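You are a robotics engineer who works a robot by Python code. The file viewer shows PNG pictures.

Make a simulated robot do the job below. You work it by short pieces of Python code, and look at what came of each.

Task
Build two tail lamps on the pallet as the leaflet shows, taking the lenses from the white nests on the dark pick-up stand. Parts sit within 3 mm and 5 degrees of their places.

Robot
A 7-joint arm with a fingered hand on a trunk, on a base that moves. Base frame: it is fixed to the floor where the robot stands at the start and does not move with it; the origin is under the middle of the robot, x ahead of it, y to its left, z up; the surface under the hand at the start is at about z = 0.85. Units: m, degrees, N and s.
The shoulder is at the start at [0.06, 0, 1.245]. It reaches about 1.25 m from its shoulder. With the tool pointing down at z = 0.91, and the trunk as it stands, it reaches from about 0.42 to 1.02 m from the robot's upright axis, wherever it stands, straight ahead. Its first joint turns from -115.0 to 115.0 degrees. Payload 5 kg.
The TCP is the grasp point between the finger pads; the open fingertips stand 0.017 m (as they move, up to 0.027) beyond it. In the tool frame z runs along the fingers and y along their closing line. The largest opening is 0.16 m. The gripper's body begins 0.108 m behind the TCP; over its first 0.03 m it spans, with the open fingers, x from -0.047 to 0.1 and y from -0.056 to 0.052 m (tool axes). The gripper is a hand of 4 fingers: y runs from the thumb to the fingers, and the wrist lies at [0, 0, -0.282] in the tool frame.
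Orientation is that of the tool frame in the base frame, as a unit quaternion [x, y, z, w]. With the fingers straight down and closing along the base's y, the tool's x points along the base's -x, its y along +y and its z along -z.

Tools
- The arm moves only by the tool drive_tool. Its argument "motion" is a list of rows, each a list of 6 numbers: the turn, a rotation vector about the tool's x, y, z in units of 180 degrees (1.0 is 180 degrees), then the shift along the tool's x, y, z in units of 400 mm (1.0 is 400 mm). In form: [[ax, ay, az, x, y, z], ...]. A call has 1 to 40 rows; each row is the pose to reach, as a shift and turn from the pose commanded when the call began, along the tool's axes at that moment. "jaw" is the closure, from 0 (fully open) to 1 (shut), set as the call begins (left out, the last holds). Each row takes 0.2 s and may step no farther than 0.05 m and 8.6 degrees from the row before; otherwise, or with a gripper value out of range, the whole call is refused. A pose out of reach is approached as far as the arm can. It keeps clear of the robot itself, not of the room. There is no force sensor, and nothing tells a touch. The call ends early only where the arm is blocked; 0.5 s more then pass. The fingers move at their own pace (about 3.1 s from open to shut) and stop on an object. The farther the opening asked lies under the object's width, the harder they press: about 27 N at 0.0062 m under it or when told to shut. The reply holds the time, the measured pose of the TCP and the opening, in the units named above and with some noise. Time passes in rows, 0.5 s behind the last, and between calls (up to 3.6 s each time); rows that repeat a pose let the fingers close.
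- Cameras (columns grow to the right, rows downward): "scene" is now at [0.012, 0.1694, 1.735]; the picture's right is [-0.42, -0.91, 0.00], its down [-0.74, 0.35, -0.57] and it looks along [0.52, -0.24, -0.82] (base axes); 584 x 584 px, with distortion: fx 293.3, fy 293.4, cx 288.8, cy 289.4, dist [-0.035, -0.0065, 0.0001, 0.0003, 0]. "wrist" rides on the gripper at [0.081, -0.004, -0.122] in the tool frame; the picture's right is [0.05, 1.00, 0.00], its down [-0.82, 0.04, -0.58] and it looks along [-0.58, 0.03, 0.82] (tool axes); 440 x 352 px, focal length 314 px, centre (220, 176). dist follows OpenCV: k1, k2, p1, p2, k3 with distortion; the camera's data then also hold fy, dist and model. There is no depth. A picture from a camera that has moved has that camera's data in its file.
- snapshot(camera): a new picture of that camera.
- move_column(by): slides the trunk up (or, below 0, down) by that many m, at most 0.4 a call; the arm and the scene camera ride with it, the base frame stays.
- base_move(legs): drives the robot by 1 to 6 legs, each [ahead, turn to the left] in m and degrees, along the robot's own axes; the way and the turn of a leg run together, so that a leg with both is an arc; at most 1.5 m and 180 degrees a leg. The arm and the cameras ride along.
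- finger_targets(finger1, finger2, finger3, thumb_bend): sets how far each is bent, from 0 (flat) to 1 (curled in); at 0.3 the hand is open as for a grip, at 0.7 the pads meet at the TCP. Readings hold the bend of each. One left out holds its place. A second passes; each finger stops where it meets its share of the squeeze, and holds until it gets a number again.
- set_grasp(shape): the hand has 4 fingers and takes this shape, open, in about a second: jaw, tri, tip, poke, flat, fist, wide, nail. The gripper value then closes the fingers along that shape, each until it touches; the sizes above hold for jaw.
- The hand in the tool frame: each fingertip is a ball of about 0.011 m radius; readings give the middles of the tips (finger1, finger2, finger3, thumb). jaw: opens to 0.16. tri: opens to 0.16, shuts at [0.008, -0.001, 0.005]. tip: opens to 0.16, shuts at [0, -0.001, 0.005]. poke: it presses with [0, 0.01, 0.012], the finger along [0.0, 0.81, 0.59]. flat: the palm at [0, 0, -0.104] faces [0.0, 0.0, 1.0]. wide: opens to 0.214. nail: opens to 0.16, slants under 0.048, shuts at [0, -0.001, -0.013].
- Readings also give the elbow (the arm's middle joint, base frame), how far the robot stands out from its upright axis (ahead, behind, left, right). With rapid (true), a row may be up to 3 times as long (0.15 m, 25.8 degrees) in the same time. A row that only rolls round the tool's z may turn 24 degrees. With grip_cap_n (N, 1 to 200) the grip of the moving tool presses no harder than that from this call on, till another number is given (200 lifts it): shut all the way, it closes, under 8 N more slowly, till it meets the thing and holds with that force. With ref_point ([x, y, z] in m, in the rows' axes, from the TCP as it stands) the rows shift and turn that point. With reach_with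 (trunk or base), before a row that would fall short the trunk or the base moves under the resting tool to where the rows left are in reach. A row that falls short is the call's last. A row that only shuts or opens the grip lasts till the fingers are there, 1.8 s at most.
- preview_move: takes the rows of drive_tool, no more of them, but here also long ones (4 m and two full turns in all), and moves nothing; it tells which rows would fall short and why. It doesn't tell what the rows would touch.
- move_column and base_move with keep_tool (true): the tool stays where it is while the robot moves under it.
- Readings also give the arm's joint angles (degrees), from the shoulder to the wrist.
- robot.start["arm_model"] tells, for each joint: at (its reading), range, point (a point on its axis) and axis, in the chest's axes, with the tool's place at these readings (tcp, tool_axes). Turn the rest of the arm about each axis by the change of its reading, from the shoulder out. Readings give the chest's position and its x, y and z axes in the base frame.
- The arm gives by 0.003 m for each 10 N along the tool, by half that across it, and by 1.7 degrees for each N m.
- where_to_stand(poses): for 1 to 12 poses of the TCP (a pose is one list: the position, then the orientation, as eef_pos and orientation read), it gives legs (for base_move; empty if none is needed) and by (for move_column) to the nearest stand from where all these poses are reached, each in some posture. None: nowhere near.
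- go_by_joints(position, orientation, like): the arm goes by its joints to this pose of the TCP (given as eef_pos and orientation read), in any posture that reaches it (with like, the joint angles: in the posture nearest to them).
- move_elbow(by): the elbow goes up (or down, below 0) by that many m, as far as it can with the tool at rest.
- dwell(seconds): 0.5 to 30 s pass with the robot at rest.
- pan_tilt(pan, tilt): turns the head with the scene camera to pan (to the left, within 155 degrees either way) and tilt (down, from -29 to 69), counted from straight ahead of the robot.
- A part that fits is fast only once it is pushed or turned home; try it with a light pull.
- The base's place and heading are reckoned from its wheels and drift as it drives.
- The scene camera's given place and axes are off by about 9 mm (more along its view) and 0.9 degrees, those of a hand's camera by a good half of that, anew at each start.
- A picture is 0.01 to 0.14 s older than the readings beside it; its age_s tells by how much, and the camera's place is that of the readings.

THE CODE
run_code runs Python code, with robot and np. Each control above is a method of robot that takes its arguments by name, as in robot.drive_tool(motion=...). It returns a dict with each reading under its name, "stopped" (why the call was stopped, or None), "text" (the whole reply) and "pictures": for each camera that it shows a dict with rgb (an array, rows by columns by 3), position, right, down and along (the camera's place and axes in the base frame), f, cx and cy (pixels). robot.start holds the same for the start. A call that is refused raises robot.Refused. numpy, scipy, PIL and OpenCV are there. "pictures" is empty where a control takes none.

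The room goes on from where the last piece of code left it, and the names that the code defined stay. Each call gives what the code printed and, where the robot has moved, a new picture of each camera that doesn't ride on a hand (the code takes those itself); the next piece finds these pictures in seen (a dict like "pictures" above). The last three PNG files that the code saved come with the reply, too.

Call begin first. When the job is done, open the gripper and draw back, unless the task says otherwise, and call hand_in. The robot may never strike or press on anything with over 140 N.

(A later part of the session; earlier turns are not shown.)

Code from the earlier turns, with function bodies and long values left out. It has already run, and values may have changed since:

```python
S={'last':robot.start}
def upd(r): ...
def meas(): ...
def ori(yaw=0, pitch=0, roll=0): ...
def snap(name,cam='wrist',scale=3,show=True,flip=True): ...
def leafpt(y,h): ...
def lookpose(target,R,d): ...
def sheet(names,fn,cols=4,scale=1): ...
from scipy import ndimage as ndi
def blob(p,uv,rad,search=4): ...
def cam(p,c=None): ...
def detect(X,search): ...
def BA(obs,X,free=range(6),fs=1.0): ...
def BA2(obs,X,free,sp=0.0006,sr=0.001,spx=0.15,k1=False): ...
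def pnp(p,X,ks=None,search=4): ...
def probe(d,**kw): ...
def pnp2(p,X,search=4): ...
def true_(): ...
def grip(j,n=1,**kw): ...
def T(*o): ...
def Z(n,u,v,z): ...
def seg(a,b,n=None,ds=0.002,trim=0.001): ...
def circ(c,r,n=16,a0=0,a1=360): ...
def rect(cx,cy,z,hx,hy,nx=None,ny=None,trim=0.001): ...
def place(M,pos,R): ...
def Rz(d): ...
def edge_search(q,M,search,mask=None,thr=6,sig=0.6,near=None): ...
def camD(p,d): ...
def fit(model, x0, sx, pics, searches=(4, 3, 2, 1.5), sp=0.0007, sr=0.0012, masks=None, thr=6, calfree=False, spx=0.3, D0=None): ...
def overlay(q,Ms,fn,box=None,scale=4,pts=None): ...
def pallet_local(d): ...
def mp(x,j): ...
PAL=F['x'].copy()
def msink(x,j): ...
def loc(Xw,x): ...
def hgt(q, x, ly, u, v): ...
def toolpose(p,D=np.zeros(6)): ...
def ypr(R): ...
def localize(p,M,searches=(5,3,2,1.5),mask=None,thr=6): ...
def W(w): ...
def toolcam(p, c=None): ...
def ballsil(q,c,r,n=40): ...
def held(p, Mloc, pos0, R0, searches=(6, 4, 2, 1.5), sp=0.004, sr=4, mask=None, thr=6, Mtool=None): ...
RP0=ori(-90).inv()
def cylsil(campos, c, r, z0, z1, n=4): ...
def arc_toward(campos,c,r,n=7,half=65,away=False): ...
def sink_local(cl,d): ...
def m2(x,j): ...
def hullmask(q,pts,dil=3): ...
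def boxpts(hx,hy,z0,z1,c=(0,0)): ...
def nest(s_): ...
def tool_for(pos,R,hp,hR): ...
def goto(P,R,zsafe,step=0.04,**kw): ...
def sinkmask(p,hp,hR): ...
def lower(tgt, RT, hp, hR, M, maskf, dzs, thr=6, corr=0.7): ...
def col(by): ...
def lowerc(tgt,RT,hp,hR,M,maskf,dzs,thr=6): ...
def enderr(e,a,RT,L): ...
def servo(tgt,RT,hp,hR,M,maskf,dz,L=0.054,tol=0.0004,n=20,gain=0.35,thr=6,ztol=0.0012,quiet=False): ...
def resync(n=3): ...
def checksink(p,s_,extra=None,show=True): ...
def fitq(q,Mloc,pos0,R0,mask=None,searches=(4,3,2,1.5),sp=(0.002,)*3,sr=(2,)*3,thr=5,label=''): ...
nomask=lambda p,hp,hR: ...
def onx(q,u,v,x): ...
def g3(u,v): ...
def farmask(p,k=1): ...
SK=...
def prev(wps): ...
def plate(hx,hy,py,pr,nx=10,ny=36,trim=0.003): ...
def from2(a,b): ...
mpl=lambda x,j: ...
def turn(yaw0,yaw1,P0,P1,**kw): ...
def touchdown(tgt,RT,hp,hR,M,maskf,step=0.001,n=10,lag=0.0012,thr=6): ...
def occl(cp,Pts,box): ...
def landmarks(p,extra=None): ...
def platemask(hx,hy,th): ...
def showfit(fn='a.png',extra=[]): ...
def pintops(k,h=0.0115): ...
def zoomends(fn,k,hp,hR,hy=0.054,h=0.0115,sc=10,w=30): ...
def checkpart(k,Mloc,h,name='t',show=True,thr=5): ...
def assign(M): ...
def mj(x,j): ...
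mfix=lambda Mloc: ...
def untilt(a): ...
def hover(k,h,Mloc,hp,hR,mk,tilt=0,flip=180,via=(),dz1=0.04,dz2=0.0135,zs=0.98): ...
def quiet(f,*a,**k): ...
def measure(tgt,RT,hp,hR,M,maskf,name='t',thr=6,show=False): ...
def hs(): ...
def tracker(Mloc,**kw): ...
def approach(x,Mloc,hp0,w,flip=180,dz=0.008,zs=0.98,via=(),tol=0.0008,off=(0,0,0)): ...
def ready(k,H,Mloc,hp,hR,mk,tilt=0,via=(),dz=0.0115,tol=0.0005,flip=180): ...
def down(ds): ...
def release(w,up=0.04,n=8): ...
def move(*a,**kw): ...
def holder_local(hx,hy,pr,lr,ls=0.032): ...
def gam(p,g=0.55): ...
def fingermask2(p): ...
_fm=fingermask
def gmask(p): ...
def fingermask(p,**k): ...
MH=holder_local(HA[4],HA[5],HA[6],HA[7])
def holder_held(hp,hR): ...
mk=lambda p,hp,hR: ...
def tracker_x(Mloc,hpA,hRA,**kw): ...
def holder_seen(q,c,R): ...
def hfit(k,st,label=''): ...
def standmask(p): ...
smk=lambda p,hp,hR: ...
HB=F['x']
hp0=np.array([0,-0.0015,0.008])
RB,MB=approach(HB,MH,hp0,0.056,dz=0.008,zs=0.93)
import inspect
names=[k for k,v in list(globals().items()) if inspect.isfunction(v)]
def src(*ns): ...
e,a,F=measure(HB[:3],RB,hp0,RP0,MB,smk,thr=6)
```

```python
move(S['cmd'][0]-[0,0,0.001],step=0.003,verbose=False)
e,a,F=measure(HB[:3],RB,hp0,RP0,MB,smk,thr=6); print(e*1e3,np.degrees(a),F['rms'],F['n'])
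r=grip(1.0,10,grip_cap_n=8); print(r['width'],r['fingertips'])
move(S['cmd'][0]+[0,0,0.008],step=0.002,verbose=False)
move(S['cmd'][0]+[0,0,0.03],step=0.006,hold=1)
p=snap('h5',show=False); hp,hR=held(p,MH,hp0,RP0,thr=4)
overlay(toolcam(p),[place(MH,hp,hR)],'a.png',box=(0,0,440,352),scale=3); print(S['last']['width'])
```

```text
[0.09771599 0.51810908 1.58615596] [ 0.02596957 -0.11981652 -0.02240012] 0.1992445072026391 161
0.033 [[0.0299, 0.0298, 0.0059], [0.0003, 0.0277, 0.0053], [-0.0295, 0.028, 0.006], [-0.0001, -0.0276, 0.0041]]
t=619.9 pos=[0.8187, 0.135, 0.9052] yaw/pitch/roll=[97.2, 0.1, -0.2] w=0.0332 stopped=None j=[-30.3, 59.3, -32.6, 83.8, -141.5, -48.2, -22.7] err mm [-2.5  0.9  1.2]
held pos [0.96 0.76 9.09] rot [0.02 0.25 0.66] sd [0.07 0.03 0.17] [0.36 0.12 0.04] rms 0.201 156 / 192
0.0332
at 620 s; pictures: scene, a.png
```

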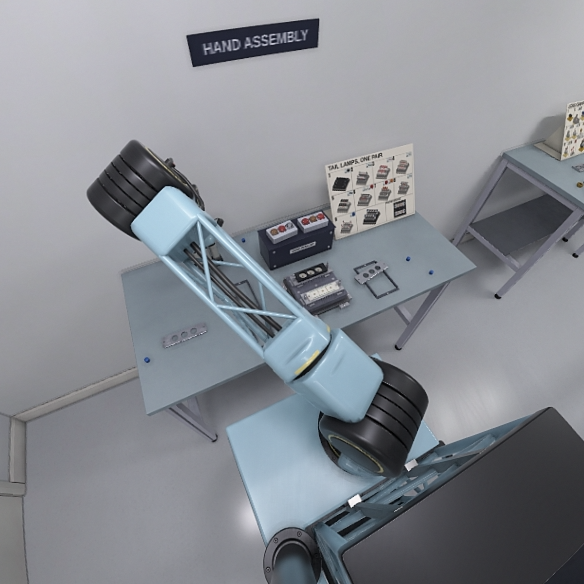

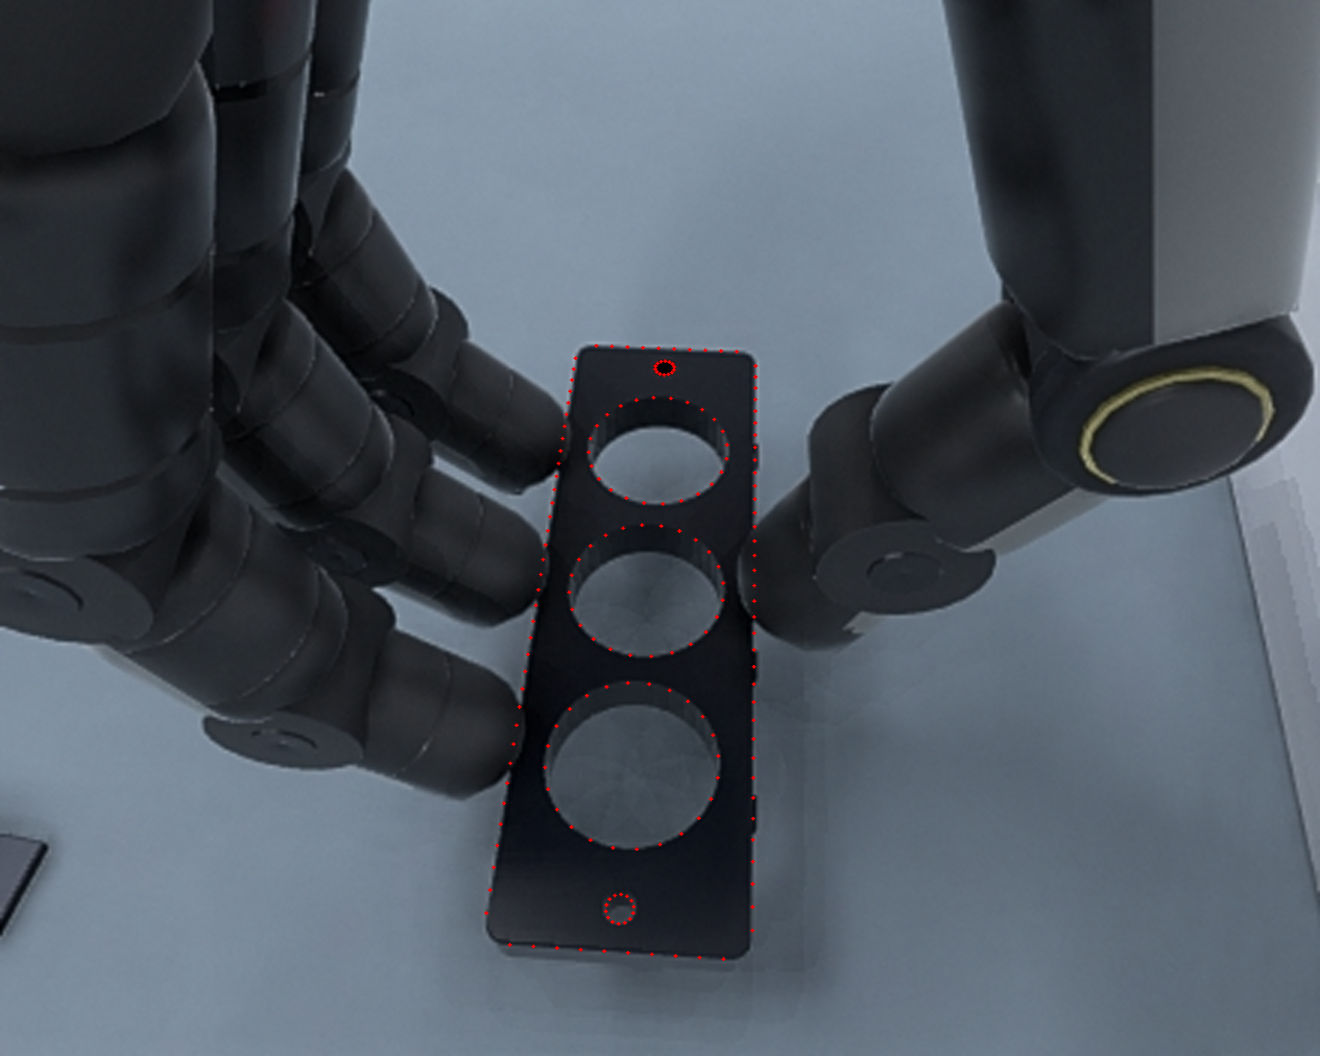

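```python
MH2=holder_held(hp,hR)
hp,hR=held(p,MH2,hp,hR,thr=4)
k=-1;H=0.0131; pm=platemask(.0205,.06,0.010); mk=lambda p,hp,hR: pm(p,hp,hR)|_fm(p)
S['track']=None
move(np.r_[S['cmd'][0][:2],0.99],step=0.015)
move([0.62,0.06,0.99],ori(90),step=0.015,hold=1)
p=snap('h6',show=False); hpA,hRA=held(p,MH2,hp,hR,thr=4)
tgt,RT,hp,hR=hover(k,H,MH2,hpA,hRA,mk,dz1=0.037,zs=0.99,via=[(np.array([0.52,-0.03,0.99]),ori(90))])
showfit(extra=[place(MH2,S['true'][0]+S['true'][1].apply(hp),S['true'][1]*hR)])
```

```text
held pos [0.59 0.75 9.56] rot [-0.67  0.04  0.67] sd [0.09 0.03 0.17] [0.38 0.11 0.04] rms 0.244 173 / 209
t=621.6 pos=[0.8203, 0.136, 0.9917] yaw/pitch/roll=[97.1, 0.1, -0.1] w=0.0332 stopped=None j=[-31.9, 53.3, -35.4, 84.0, -144.8, -53.9, -20.6] err mm [-0.9  1.9  1.7]
t=625.1 pos=[0.6201, 0.0579, 0.9874] yaw/pitch/roll=[90.2, 0.1, 0.1] w=0.0322 stopped=None j=[-36.0, 37.1, -37.0, 119.0, -142.0, -36.2, -27.4] err mm [ 0.1 -2.1 -2.6]
held pos [ 0.1   0.38 10.59] rot [-1.65 -0.1   0.82] sd [0.09 0.03 0.17] [0.39 0.11 0.04] rms 0.257 174 / 209
t=629.4 pos=[0.4971, -0.1895, 0.9725] yaw/pitch/roll=[90.3, -0.3, -1.5] w=0.0322 stopped=None j=[-4.6, 31.2, -32.5, 132.2, -138.3, -25.1, -62.7] err mm [-0.7  0.1  0.4]
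held pos [ 0.61  0.36 10.16] rot [-1.18 -0.03  0.91] sd [0.1  0.03 0.18] [0.38 0.12 0.04] rms 0.238 168 / 209
 servo 0 [-2.2  -1.68 38.8 ] [-0.37 -0.24 -0.25] end 2.95 0.26 35
 servo 3 [-0.19 -0.62 33.83] [ 0.05 -0.52  0.1 ] end 0.68 0.21 37
at 631 s; pictures: scene, a.png
```

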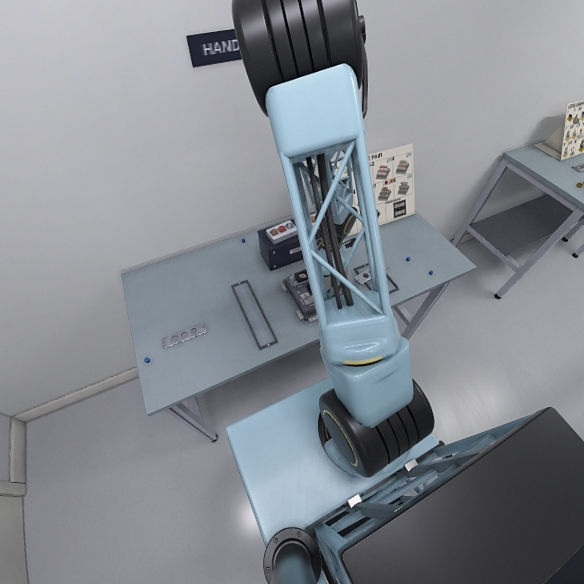

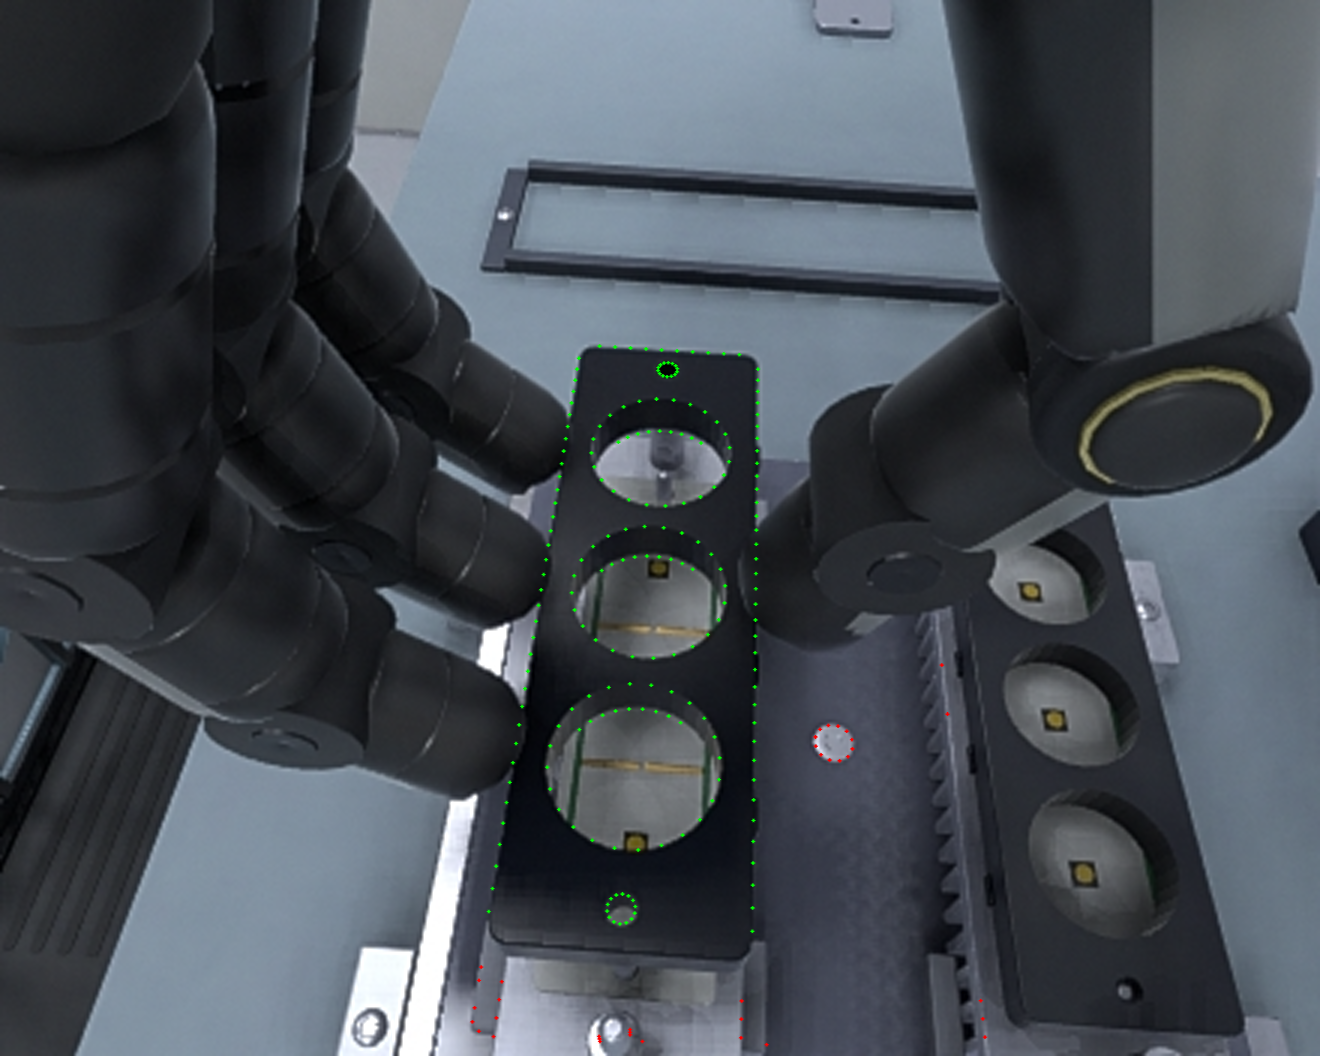

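```python
mk=lambda p,hp,hR: pm(p,hp,hR)|ndi.binary_dilation(gmask(p),iterations=3)
hpA=np.r_[0.00055,hp[1:]]
S['track']=tracker_x(MH2,hpA,hR,thr=4); S['held']=(hp,hR)
e,a,F=measure(tgt,RT,hp,hR,landmarks,mk); print(np.round(e*1e3,2),np.round(np.degrees(a),2),F['rms'],F['n'],hs())
lower(tgt,RT,hp,hR,landmarks,mk,[-0.011,-0.010]); print(hs())
showfit(extra=[place(MH2,S['true'][0]+S['true'][1].apply(S['held'][0]),S['true'][1]*S['held'][1])])
```

```text
[-0.07 -0.72 34.48] [-0.01 -0.47  0.06] 0.23797907801266666 71 held [ 0.55  0.33 10.17] [-1.2   0.03  0.91]
 lower -11.0 [-0.09 -0.04 22.46] [ 0.74 -0.79  0.08] 0.27 75 0.0317 None
 lower -10.0 [-0.63 -0.86 14.44] [ 0.55 -0.86  0.07] 0.23 95 0.0317 None
held [ 0.55  0.42 10.29] [-0.71 -0.49  1.06]
at 633 s; pictures: scene, a.png
```

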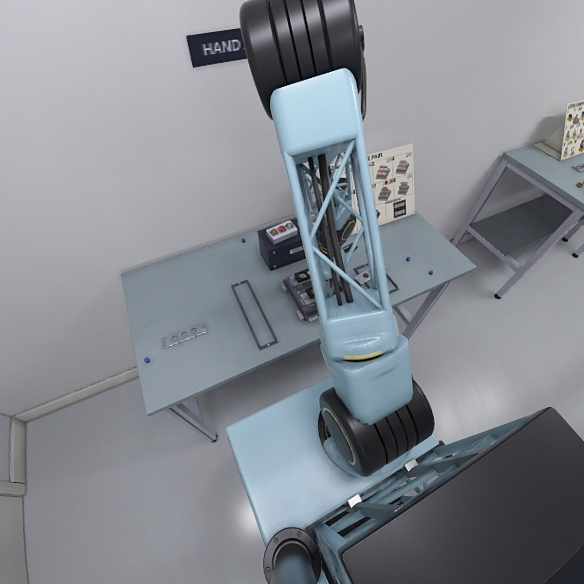

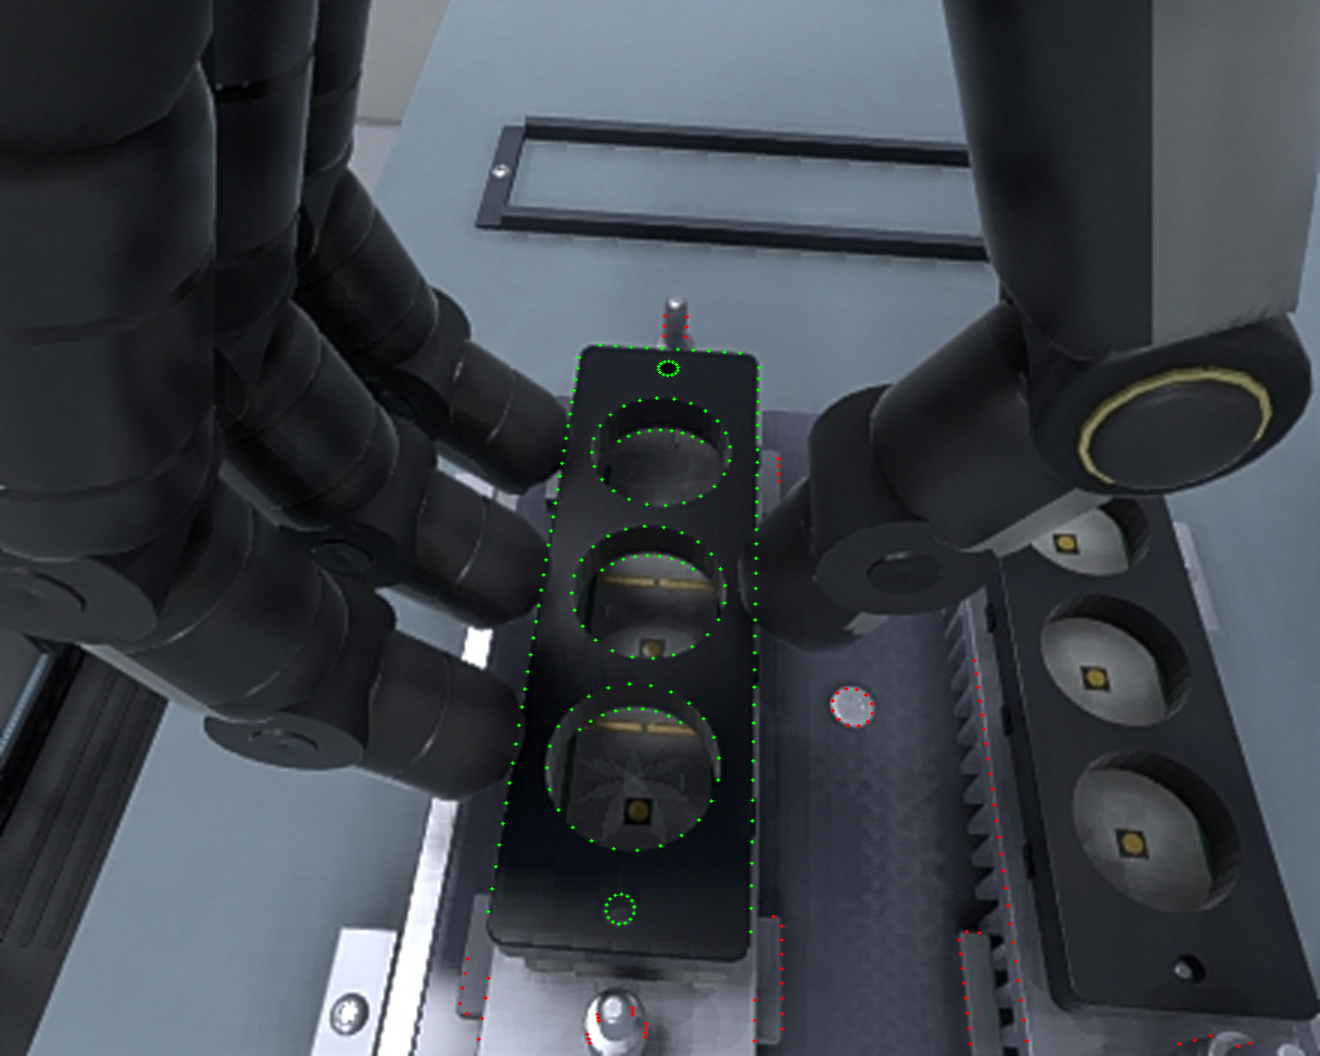

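```python
ok,e,a=servo(tgt,RT,hp,hR,landmarks,mk,0.010,tol=0.00045,n=30,gain=0.3); print(ok,hs())
showfit(extra=[place(MH2,S['true'][0]+S['true'][1].apply(S['held'][0]),S['true'][1]*S['held'][1])])
```

```text
servo 0 [-0.62 -0.85 14.41] [ 0.57 -0.82  0.07] end 1.09 0.23 94
 servo 1 [-0.53 -0.42 10.67] [ 0.53 -1.11  0.  ] end 0.68 0.18 94
 servo 2 [-0.62 -0.54 11.04] [ 0.56 -1.05 -0.  ] end 0.82 0.19 92
 servo 3 [-0.27 -0.41  8.75] [ 0.71 -1.11  0.04] end 0.51 0.21 103
 servo 4 [-0.17 -0.3   8.54] [ 0.78 -1.15  0.05] end 0.37 0.28 99
 servo 5 [-0.14  0.22 10.01] [ 0.59 -1.43 -0.02] end 0.27 0.23 93
True held [ 0.55  0.46 10.33] [-0.48 -0.57  1.08]
at 636 s; pictures: scene, a.png
```

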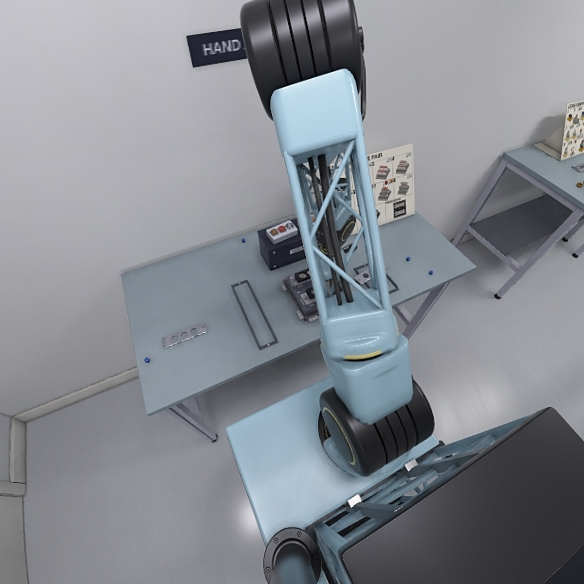

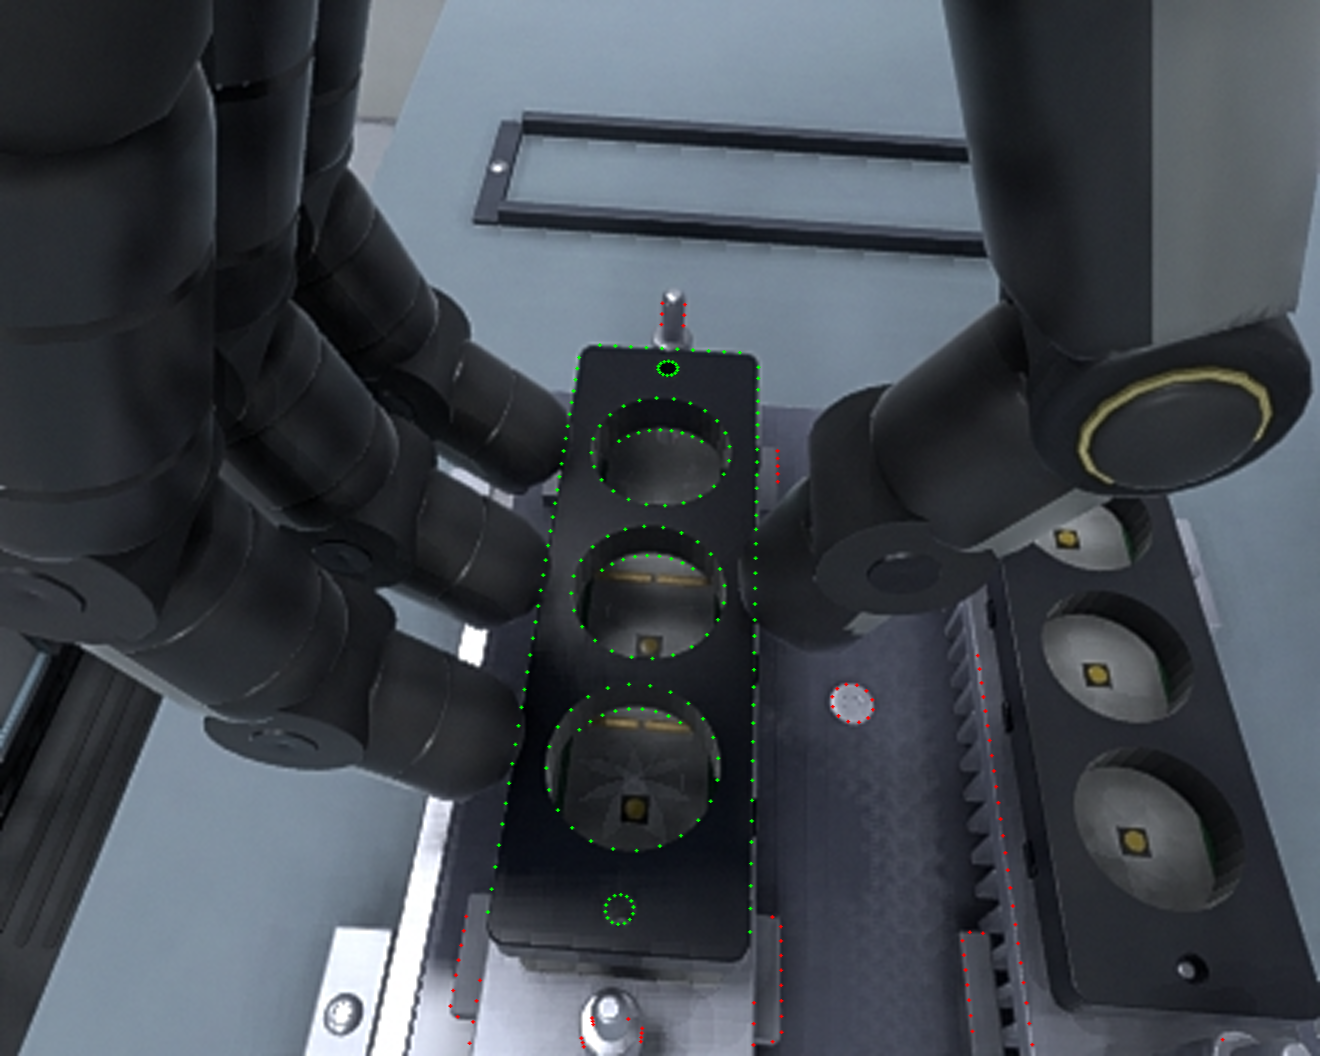

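```python
down([-0.003,-0.002,-0.002])
showfit(extra=[place(MH2,S['true'][0]+S['true'][1].apply(S['held'][0]),S['true'][1]*S['held'][1])])
```

```text
col -3.0 [-0.38 -0.32 10.28] [-0.12 -1.33  0.33] 0.24 93 0.0312 None
    held [ 0.54  0.61 10.38] [-0.31  0.14  0.77]
 col -2.0 [ 0.   -0.28  8.14] [ 0.16 -0.51  0.16] 0.15 99 0.0317 None
    held [ 0.55  0.41 10.21] [-1.1  -0.15  0.94]
 col -2.0 [ 0.18 -0.15  6.44] [-0.15 -0.21  0.11] 0.2 100 0.0317 None
    held [ 0.54  0.27 10.28] [-1.6   0.23  0.96]
at 638 s; pictures: scene, a.png
```

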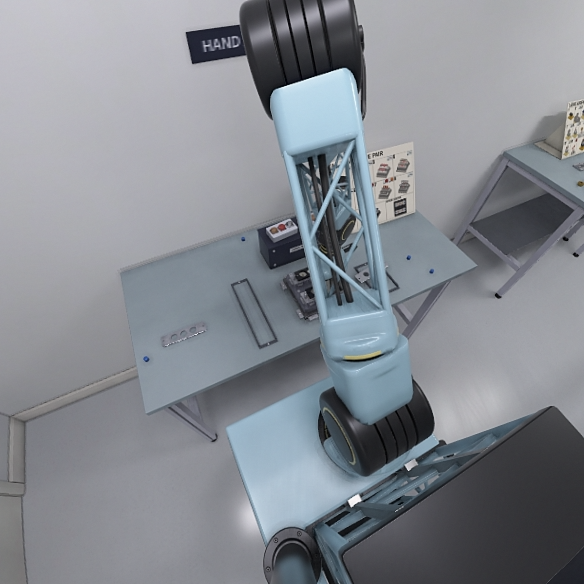

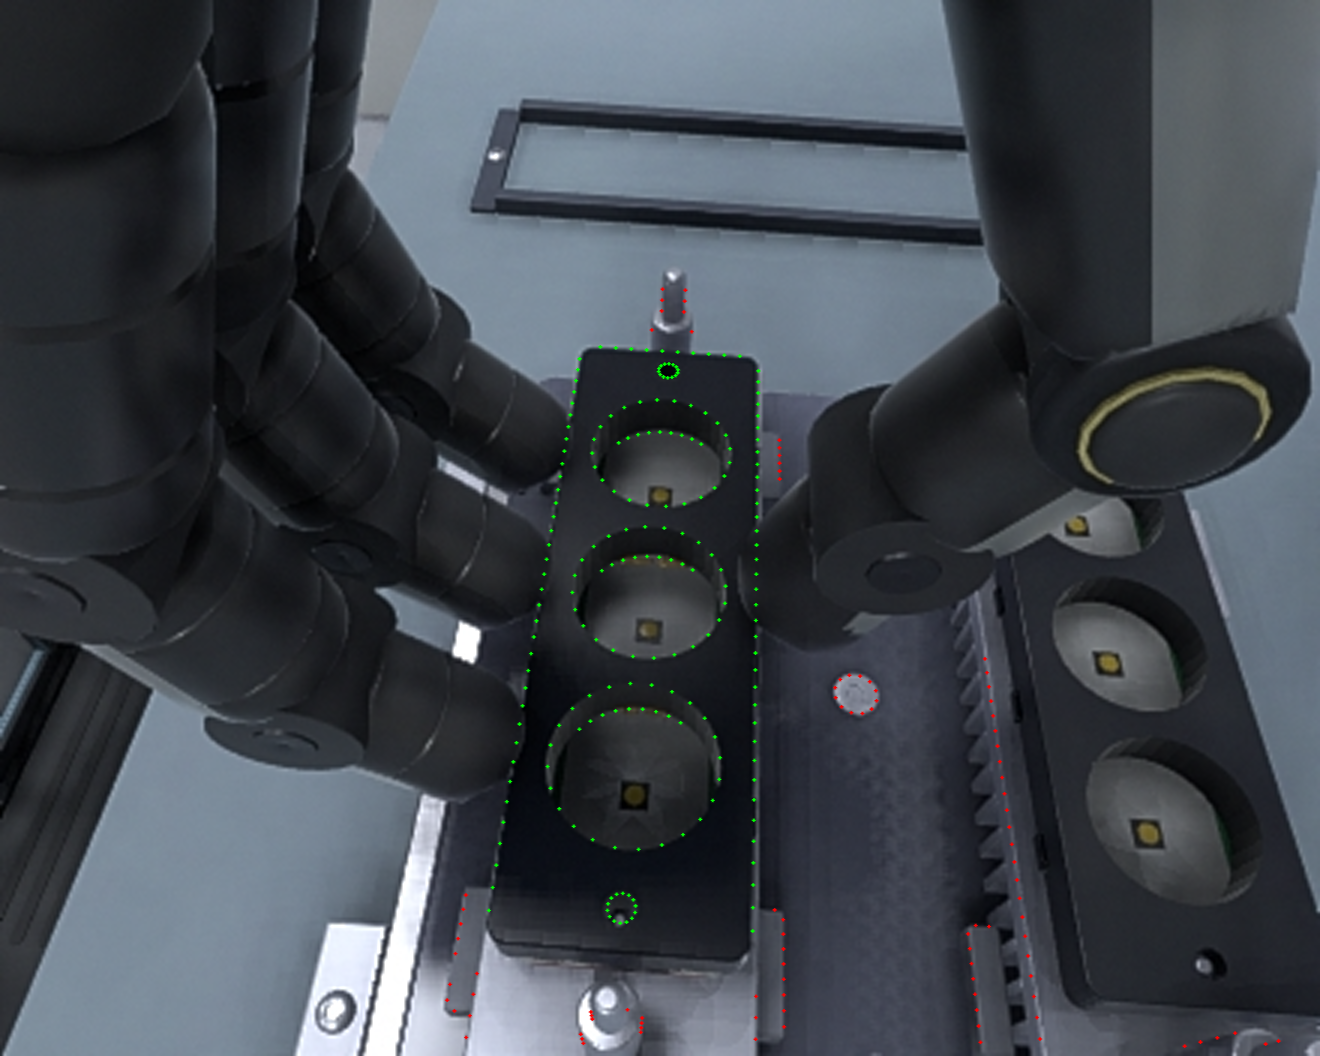

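```python
down([-0.002,-0.0015])
showfit(extra=[place(MH2,S['true'][0]+S['true'][1].apply(S['held'][0]),S['true'][1]*S['held'][1])])
```

```text
col -2.0 [ 0.18 -0.23  6.56] [-0.2  -0.32  0.11] 0.17 101 0.0316 None
    held [0.55 0.33 9.63] [-1.4   0.17  0.95]
 col -1.5 [0.2  0.34 3.14] [-0.44 -0.53  0.1 ] 0.24 105 0.0317 None
    held [0.55 0.34 9.72] [-1.46  0.53  0.9 ]
at 639 s; pictures: scene, a.png
```

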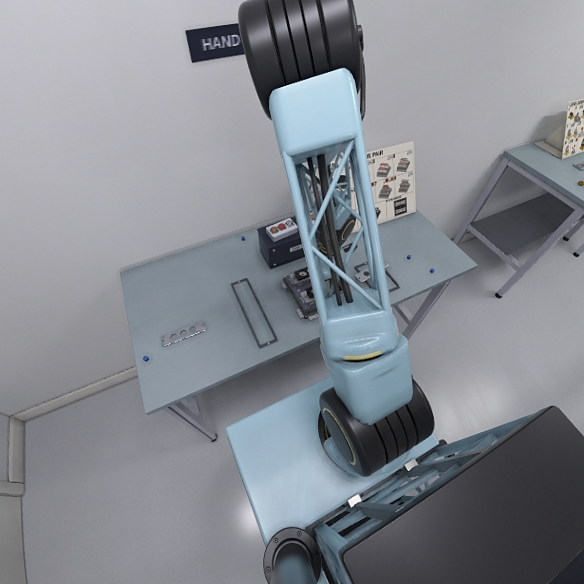

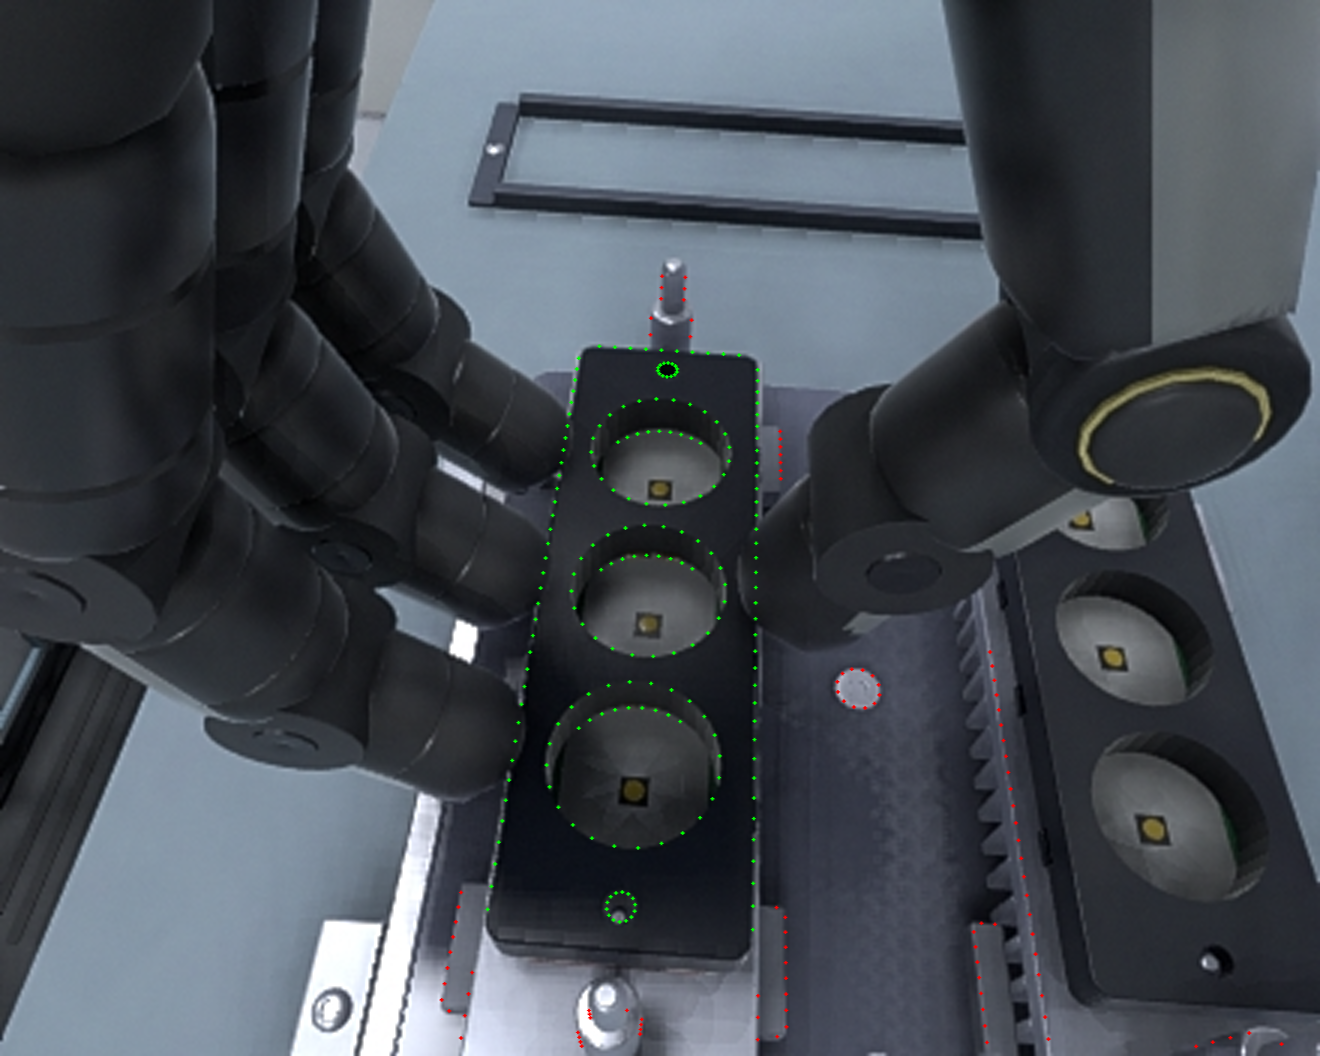

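```python
release(0.052,0.03)
move(S['cmd'][0]+[0,0,0.02],step=0.01)
r=upd(robot.set_grasp(shape='tip')); r=grip(W(0.010),12,grip_cap_n=200); print(r['width'],r['fingertips'])
S['stack'][-1]=0.017; S['stackw'][-1]=0.019
Rp=ori(90+PAL[3]); hpP=np.array([0,-0.001,0.0185]); hRP=Rp.inv()*SK[k][1]; tgtP=SK[k][0]+[-0.002,0,0.0131]
Pt,_=tool_for(tgtP+[0,0,0.03],SK[k][1],hpP,hRP); print(Pt,S['cmd'][0])
move(Pt,Rp,step=0.01,hold=1)
S['track']=None
e,a,F=measure(tgtP,SK[k][1],hpP,hRP,landmarks,nomask); print(np.round(e*1e3,2),np.round(np.degrees(a),2),F['rms'],F['n'])
st=hfit(k,(SK[k][0]+[0,0,0.0171],SK[k][1]))
showfit(extra=[place(MH,*st)])
```

```text
0.0524
t=643.4 pos=[0.4992, -0.1896, 0.9744] yaw/pitch/roll=[90.7, 0.1, -1.7] w=0.0524 stopped=None j=[-4.9, 30.8, -33.0, 131.9, -138.3, -26.0, -63.2] err mm [-0.2 -0.4 -0.1]
t=644.2 pos=[0.4984, -0.189, 0.9945] yaw/pitch/roll=[90.7, 0.1, -1.7] w=0.0524 stopped=None j=[-7.6, 28.8, -36.0, 131.9, -141.0, -28.1, -60.7] err mm [-1.   0.2 -0. ]
0.0099 [[0.0297, 0.1242, -0.0157], [-0.0003, 0.0149, 0.0073], [-0.0309, 0.1253, -0.0141], [-0.0003, -0.0184, 0.004]]
[ 0.49468869 -0.18968255  0.97304087] [ 0.49944704 -0.18920149  0.99454221]
t=651.7 pos=[0.4948, -0.1887, 0.9726] yaw/pitch/roll=[89.8, 0.1, -0.4] w=0.0099 stopped=None j=[-6.2, 31.5, -34.3, 131.8, -139.0, -27.0, -61.5] err mm [ 0.1  1.  -0.4]
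[-1.01  0.1  31.43] [ 0.11 -0.66  0.05] 0.23614825584996868 126
    holder [ 1.44 -0.38  4.69] [-0.38  7.85  0.06]
at 652 s; pictures: scene, a.png
```

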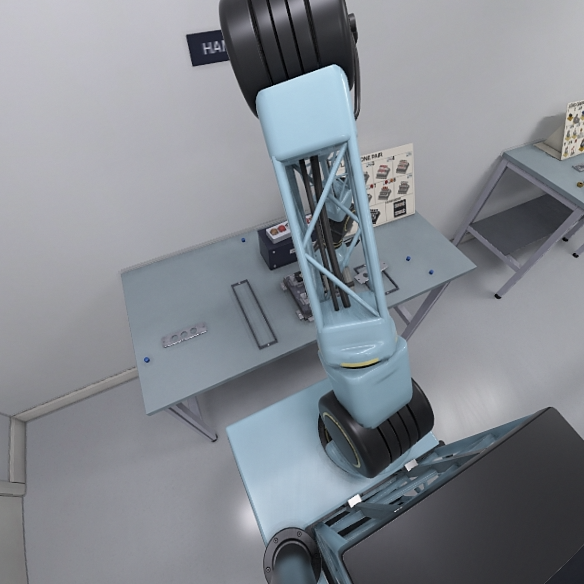

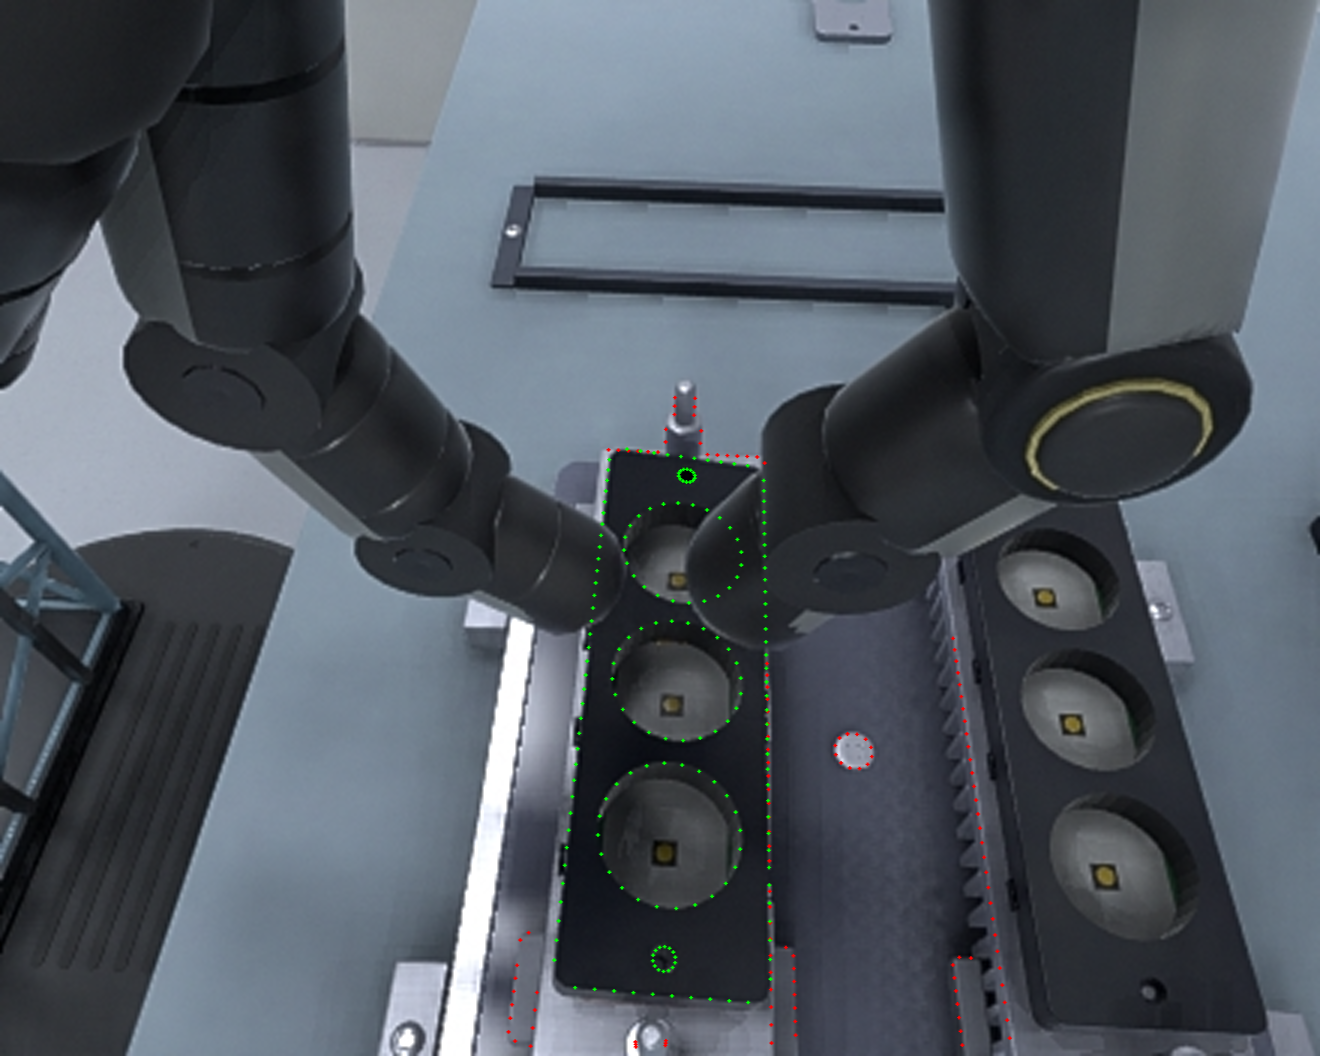

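```python
ok,e,a=servo(tgtP,SK[k][1],hpP,hRP,landmarks,nomask,0.011,tol=0.0007,quiet=True)
for i in range(4):
    lowerc(tgtP,SK[k][1],hpP,hRP,landmarks,nomask,[-0.002]); S['col']-=0.002; st=hfit(k,st)
showfit(extra=[place(MH,*st)])
```

```text
servo 0 [-0.95  0.11 31.35] [ 0.13 -0.63  0.07] end 1.03 0.22 125
 servo 3 [ 0.12 -0.48 11.2 ] [ 0.03 -0.56 -0.06] end 0.51 0.25 130
 col -2.0 [-0.21 -0.27  9.19] [ 0.14 -0.65 -0.07] 0.21 132 0.0099 None
    holder [ 1.41 -0.26  4.49] [-0.07  8.89  0.  ]
 col -2.0 [-0.   -0.2   7.79] [ 0.05 -0.59 -0.14] 0.24 132 0.0099 None
    holder [ 1.33 -0.28  4.84] [-0.23  8.79 -0.06]
 col -2.0 [-0.15 -0.14  5.69] [-0.02 -0.61 -0.11] 0.24 131 0.01 None
    holder [ 0.11 -0.31  5.19] [-0.66 -0.13 -0.04]
 col -2.0 [-0.04 -0.16  5.4 ] [-0.05 -0.65 -0.1 ] 0.24 130 0.0103 None
    holder [ 0.11 -0.3   5.08] [-0.63 -0.5  -0.02]
at 657 s; pictures: scene, a.png
```

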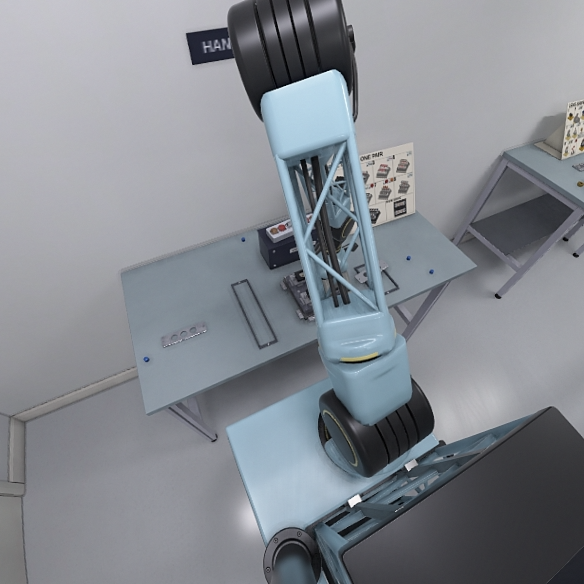

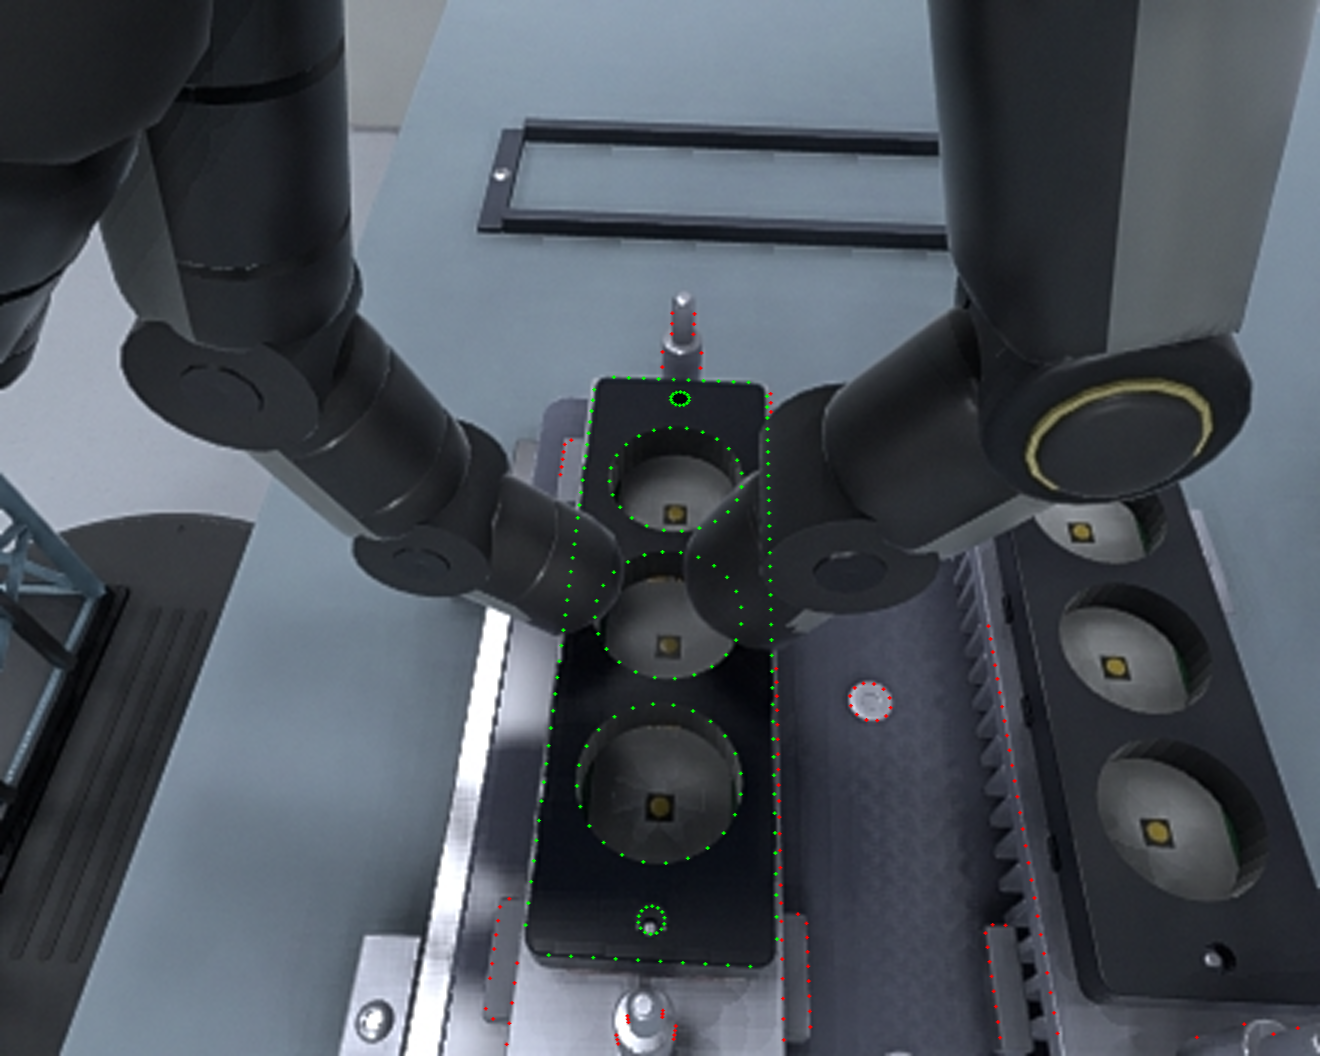

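```python
for i in range(5):
    e,a=lowerc(tgtP,SK[k][1],hpP,hRP,landmarks,nomask,[-0.002]); S['col']-=0.002; st=hfit(k,(np.r_[st[0][:2],tgtP[2]+e[2]],st[1]))
print(S['col'])
showfit(extra=[place(MH,*st)])
```

```text
col -2.0 [ 0.31 -0.29  5.42] [ 0.06 -0.43 -0.04] 0.24 129 0.01 None
    holder [ 0.52 -0.39  5.11] [-0.38  2.21 -0.02]
 col -2.0 [ 0.02 -0.24  3.05] [ 0.11 -0.4  -0.06] 0.21 134 0.0101 None
    holder [-0.02 -0.58  3.  ] [-0.14 -0.31  0.09]
 col -2.0 [ 0.08  0.16 -0.37] [ 0.19 -0.17 -0.03] 0.2 113 0.0107 None
    holder [-0.31 -0.39  0.32] [-0.13  0.06 -0.11]
 col -2.0 [ 0.04 -0.18 -0.5 ] [ 0.25 -0.34 -0.03] 0.2 113 0.011 None
    holder [-0.4  -1.11  0.56] [-0.2   0.72  0.15]
 col -2.0 [-5.14  0.05 -5.06] [ 0.25 -0.09 -0.15] 0.21 116 0.0104 None
    holder [ 0.43 -2.26 -2.2 ] [-2.76 -0.52  0.33]
-0.018000000000000002
at 663 s; pictures: scene, a.png
```

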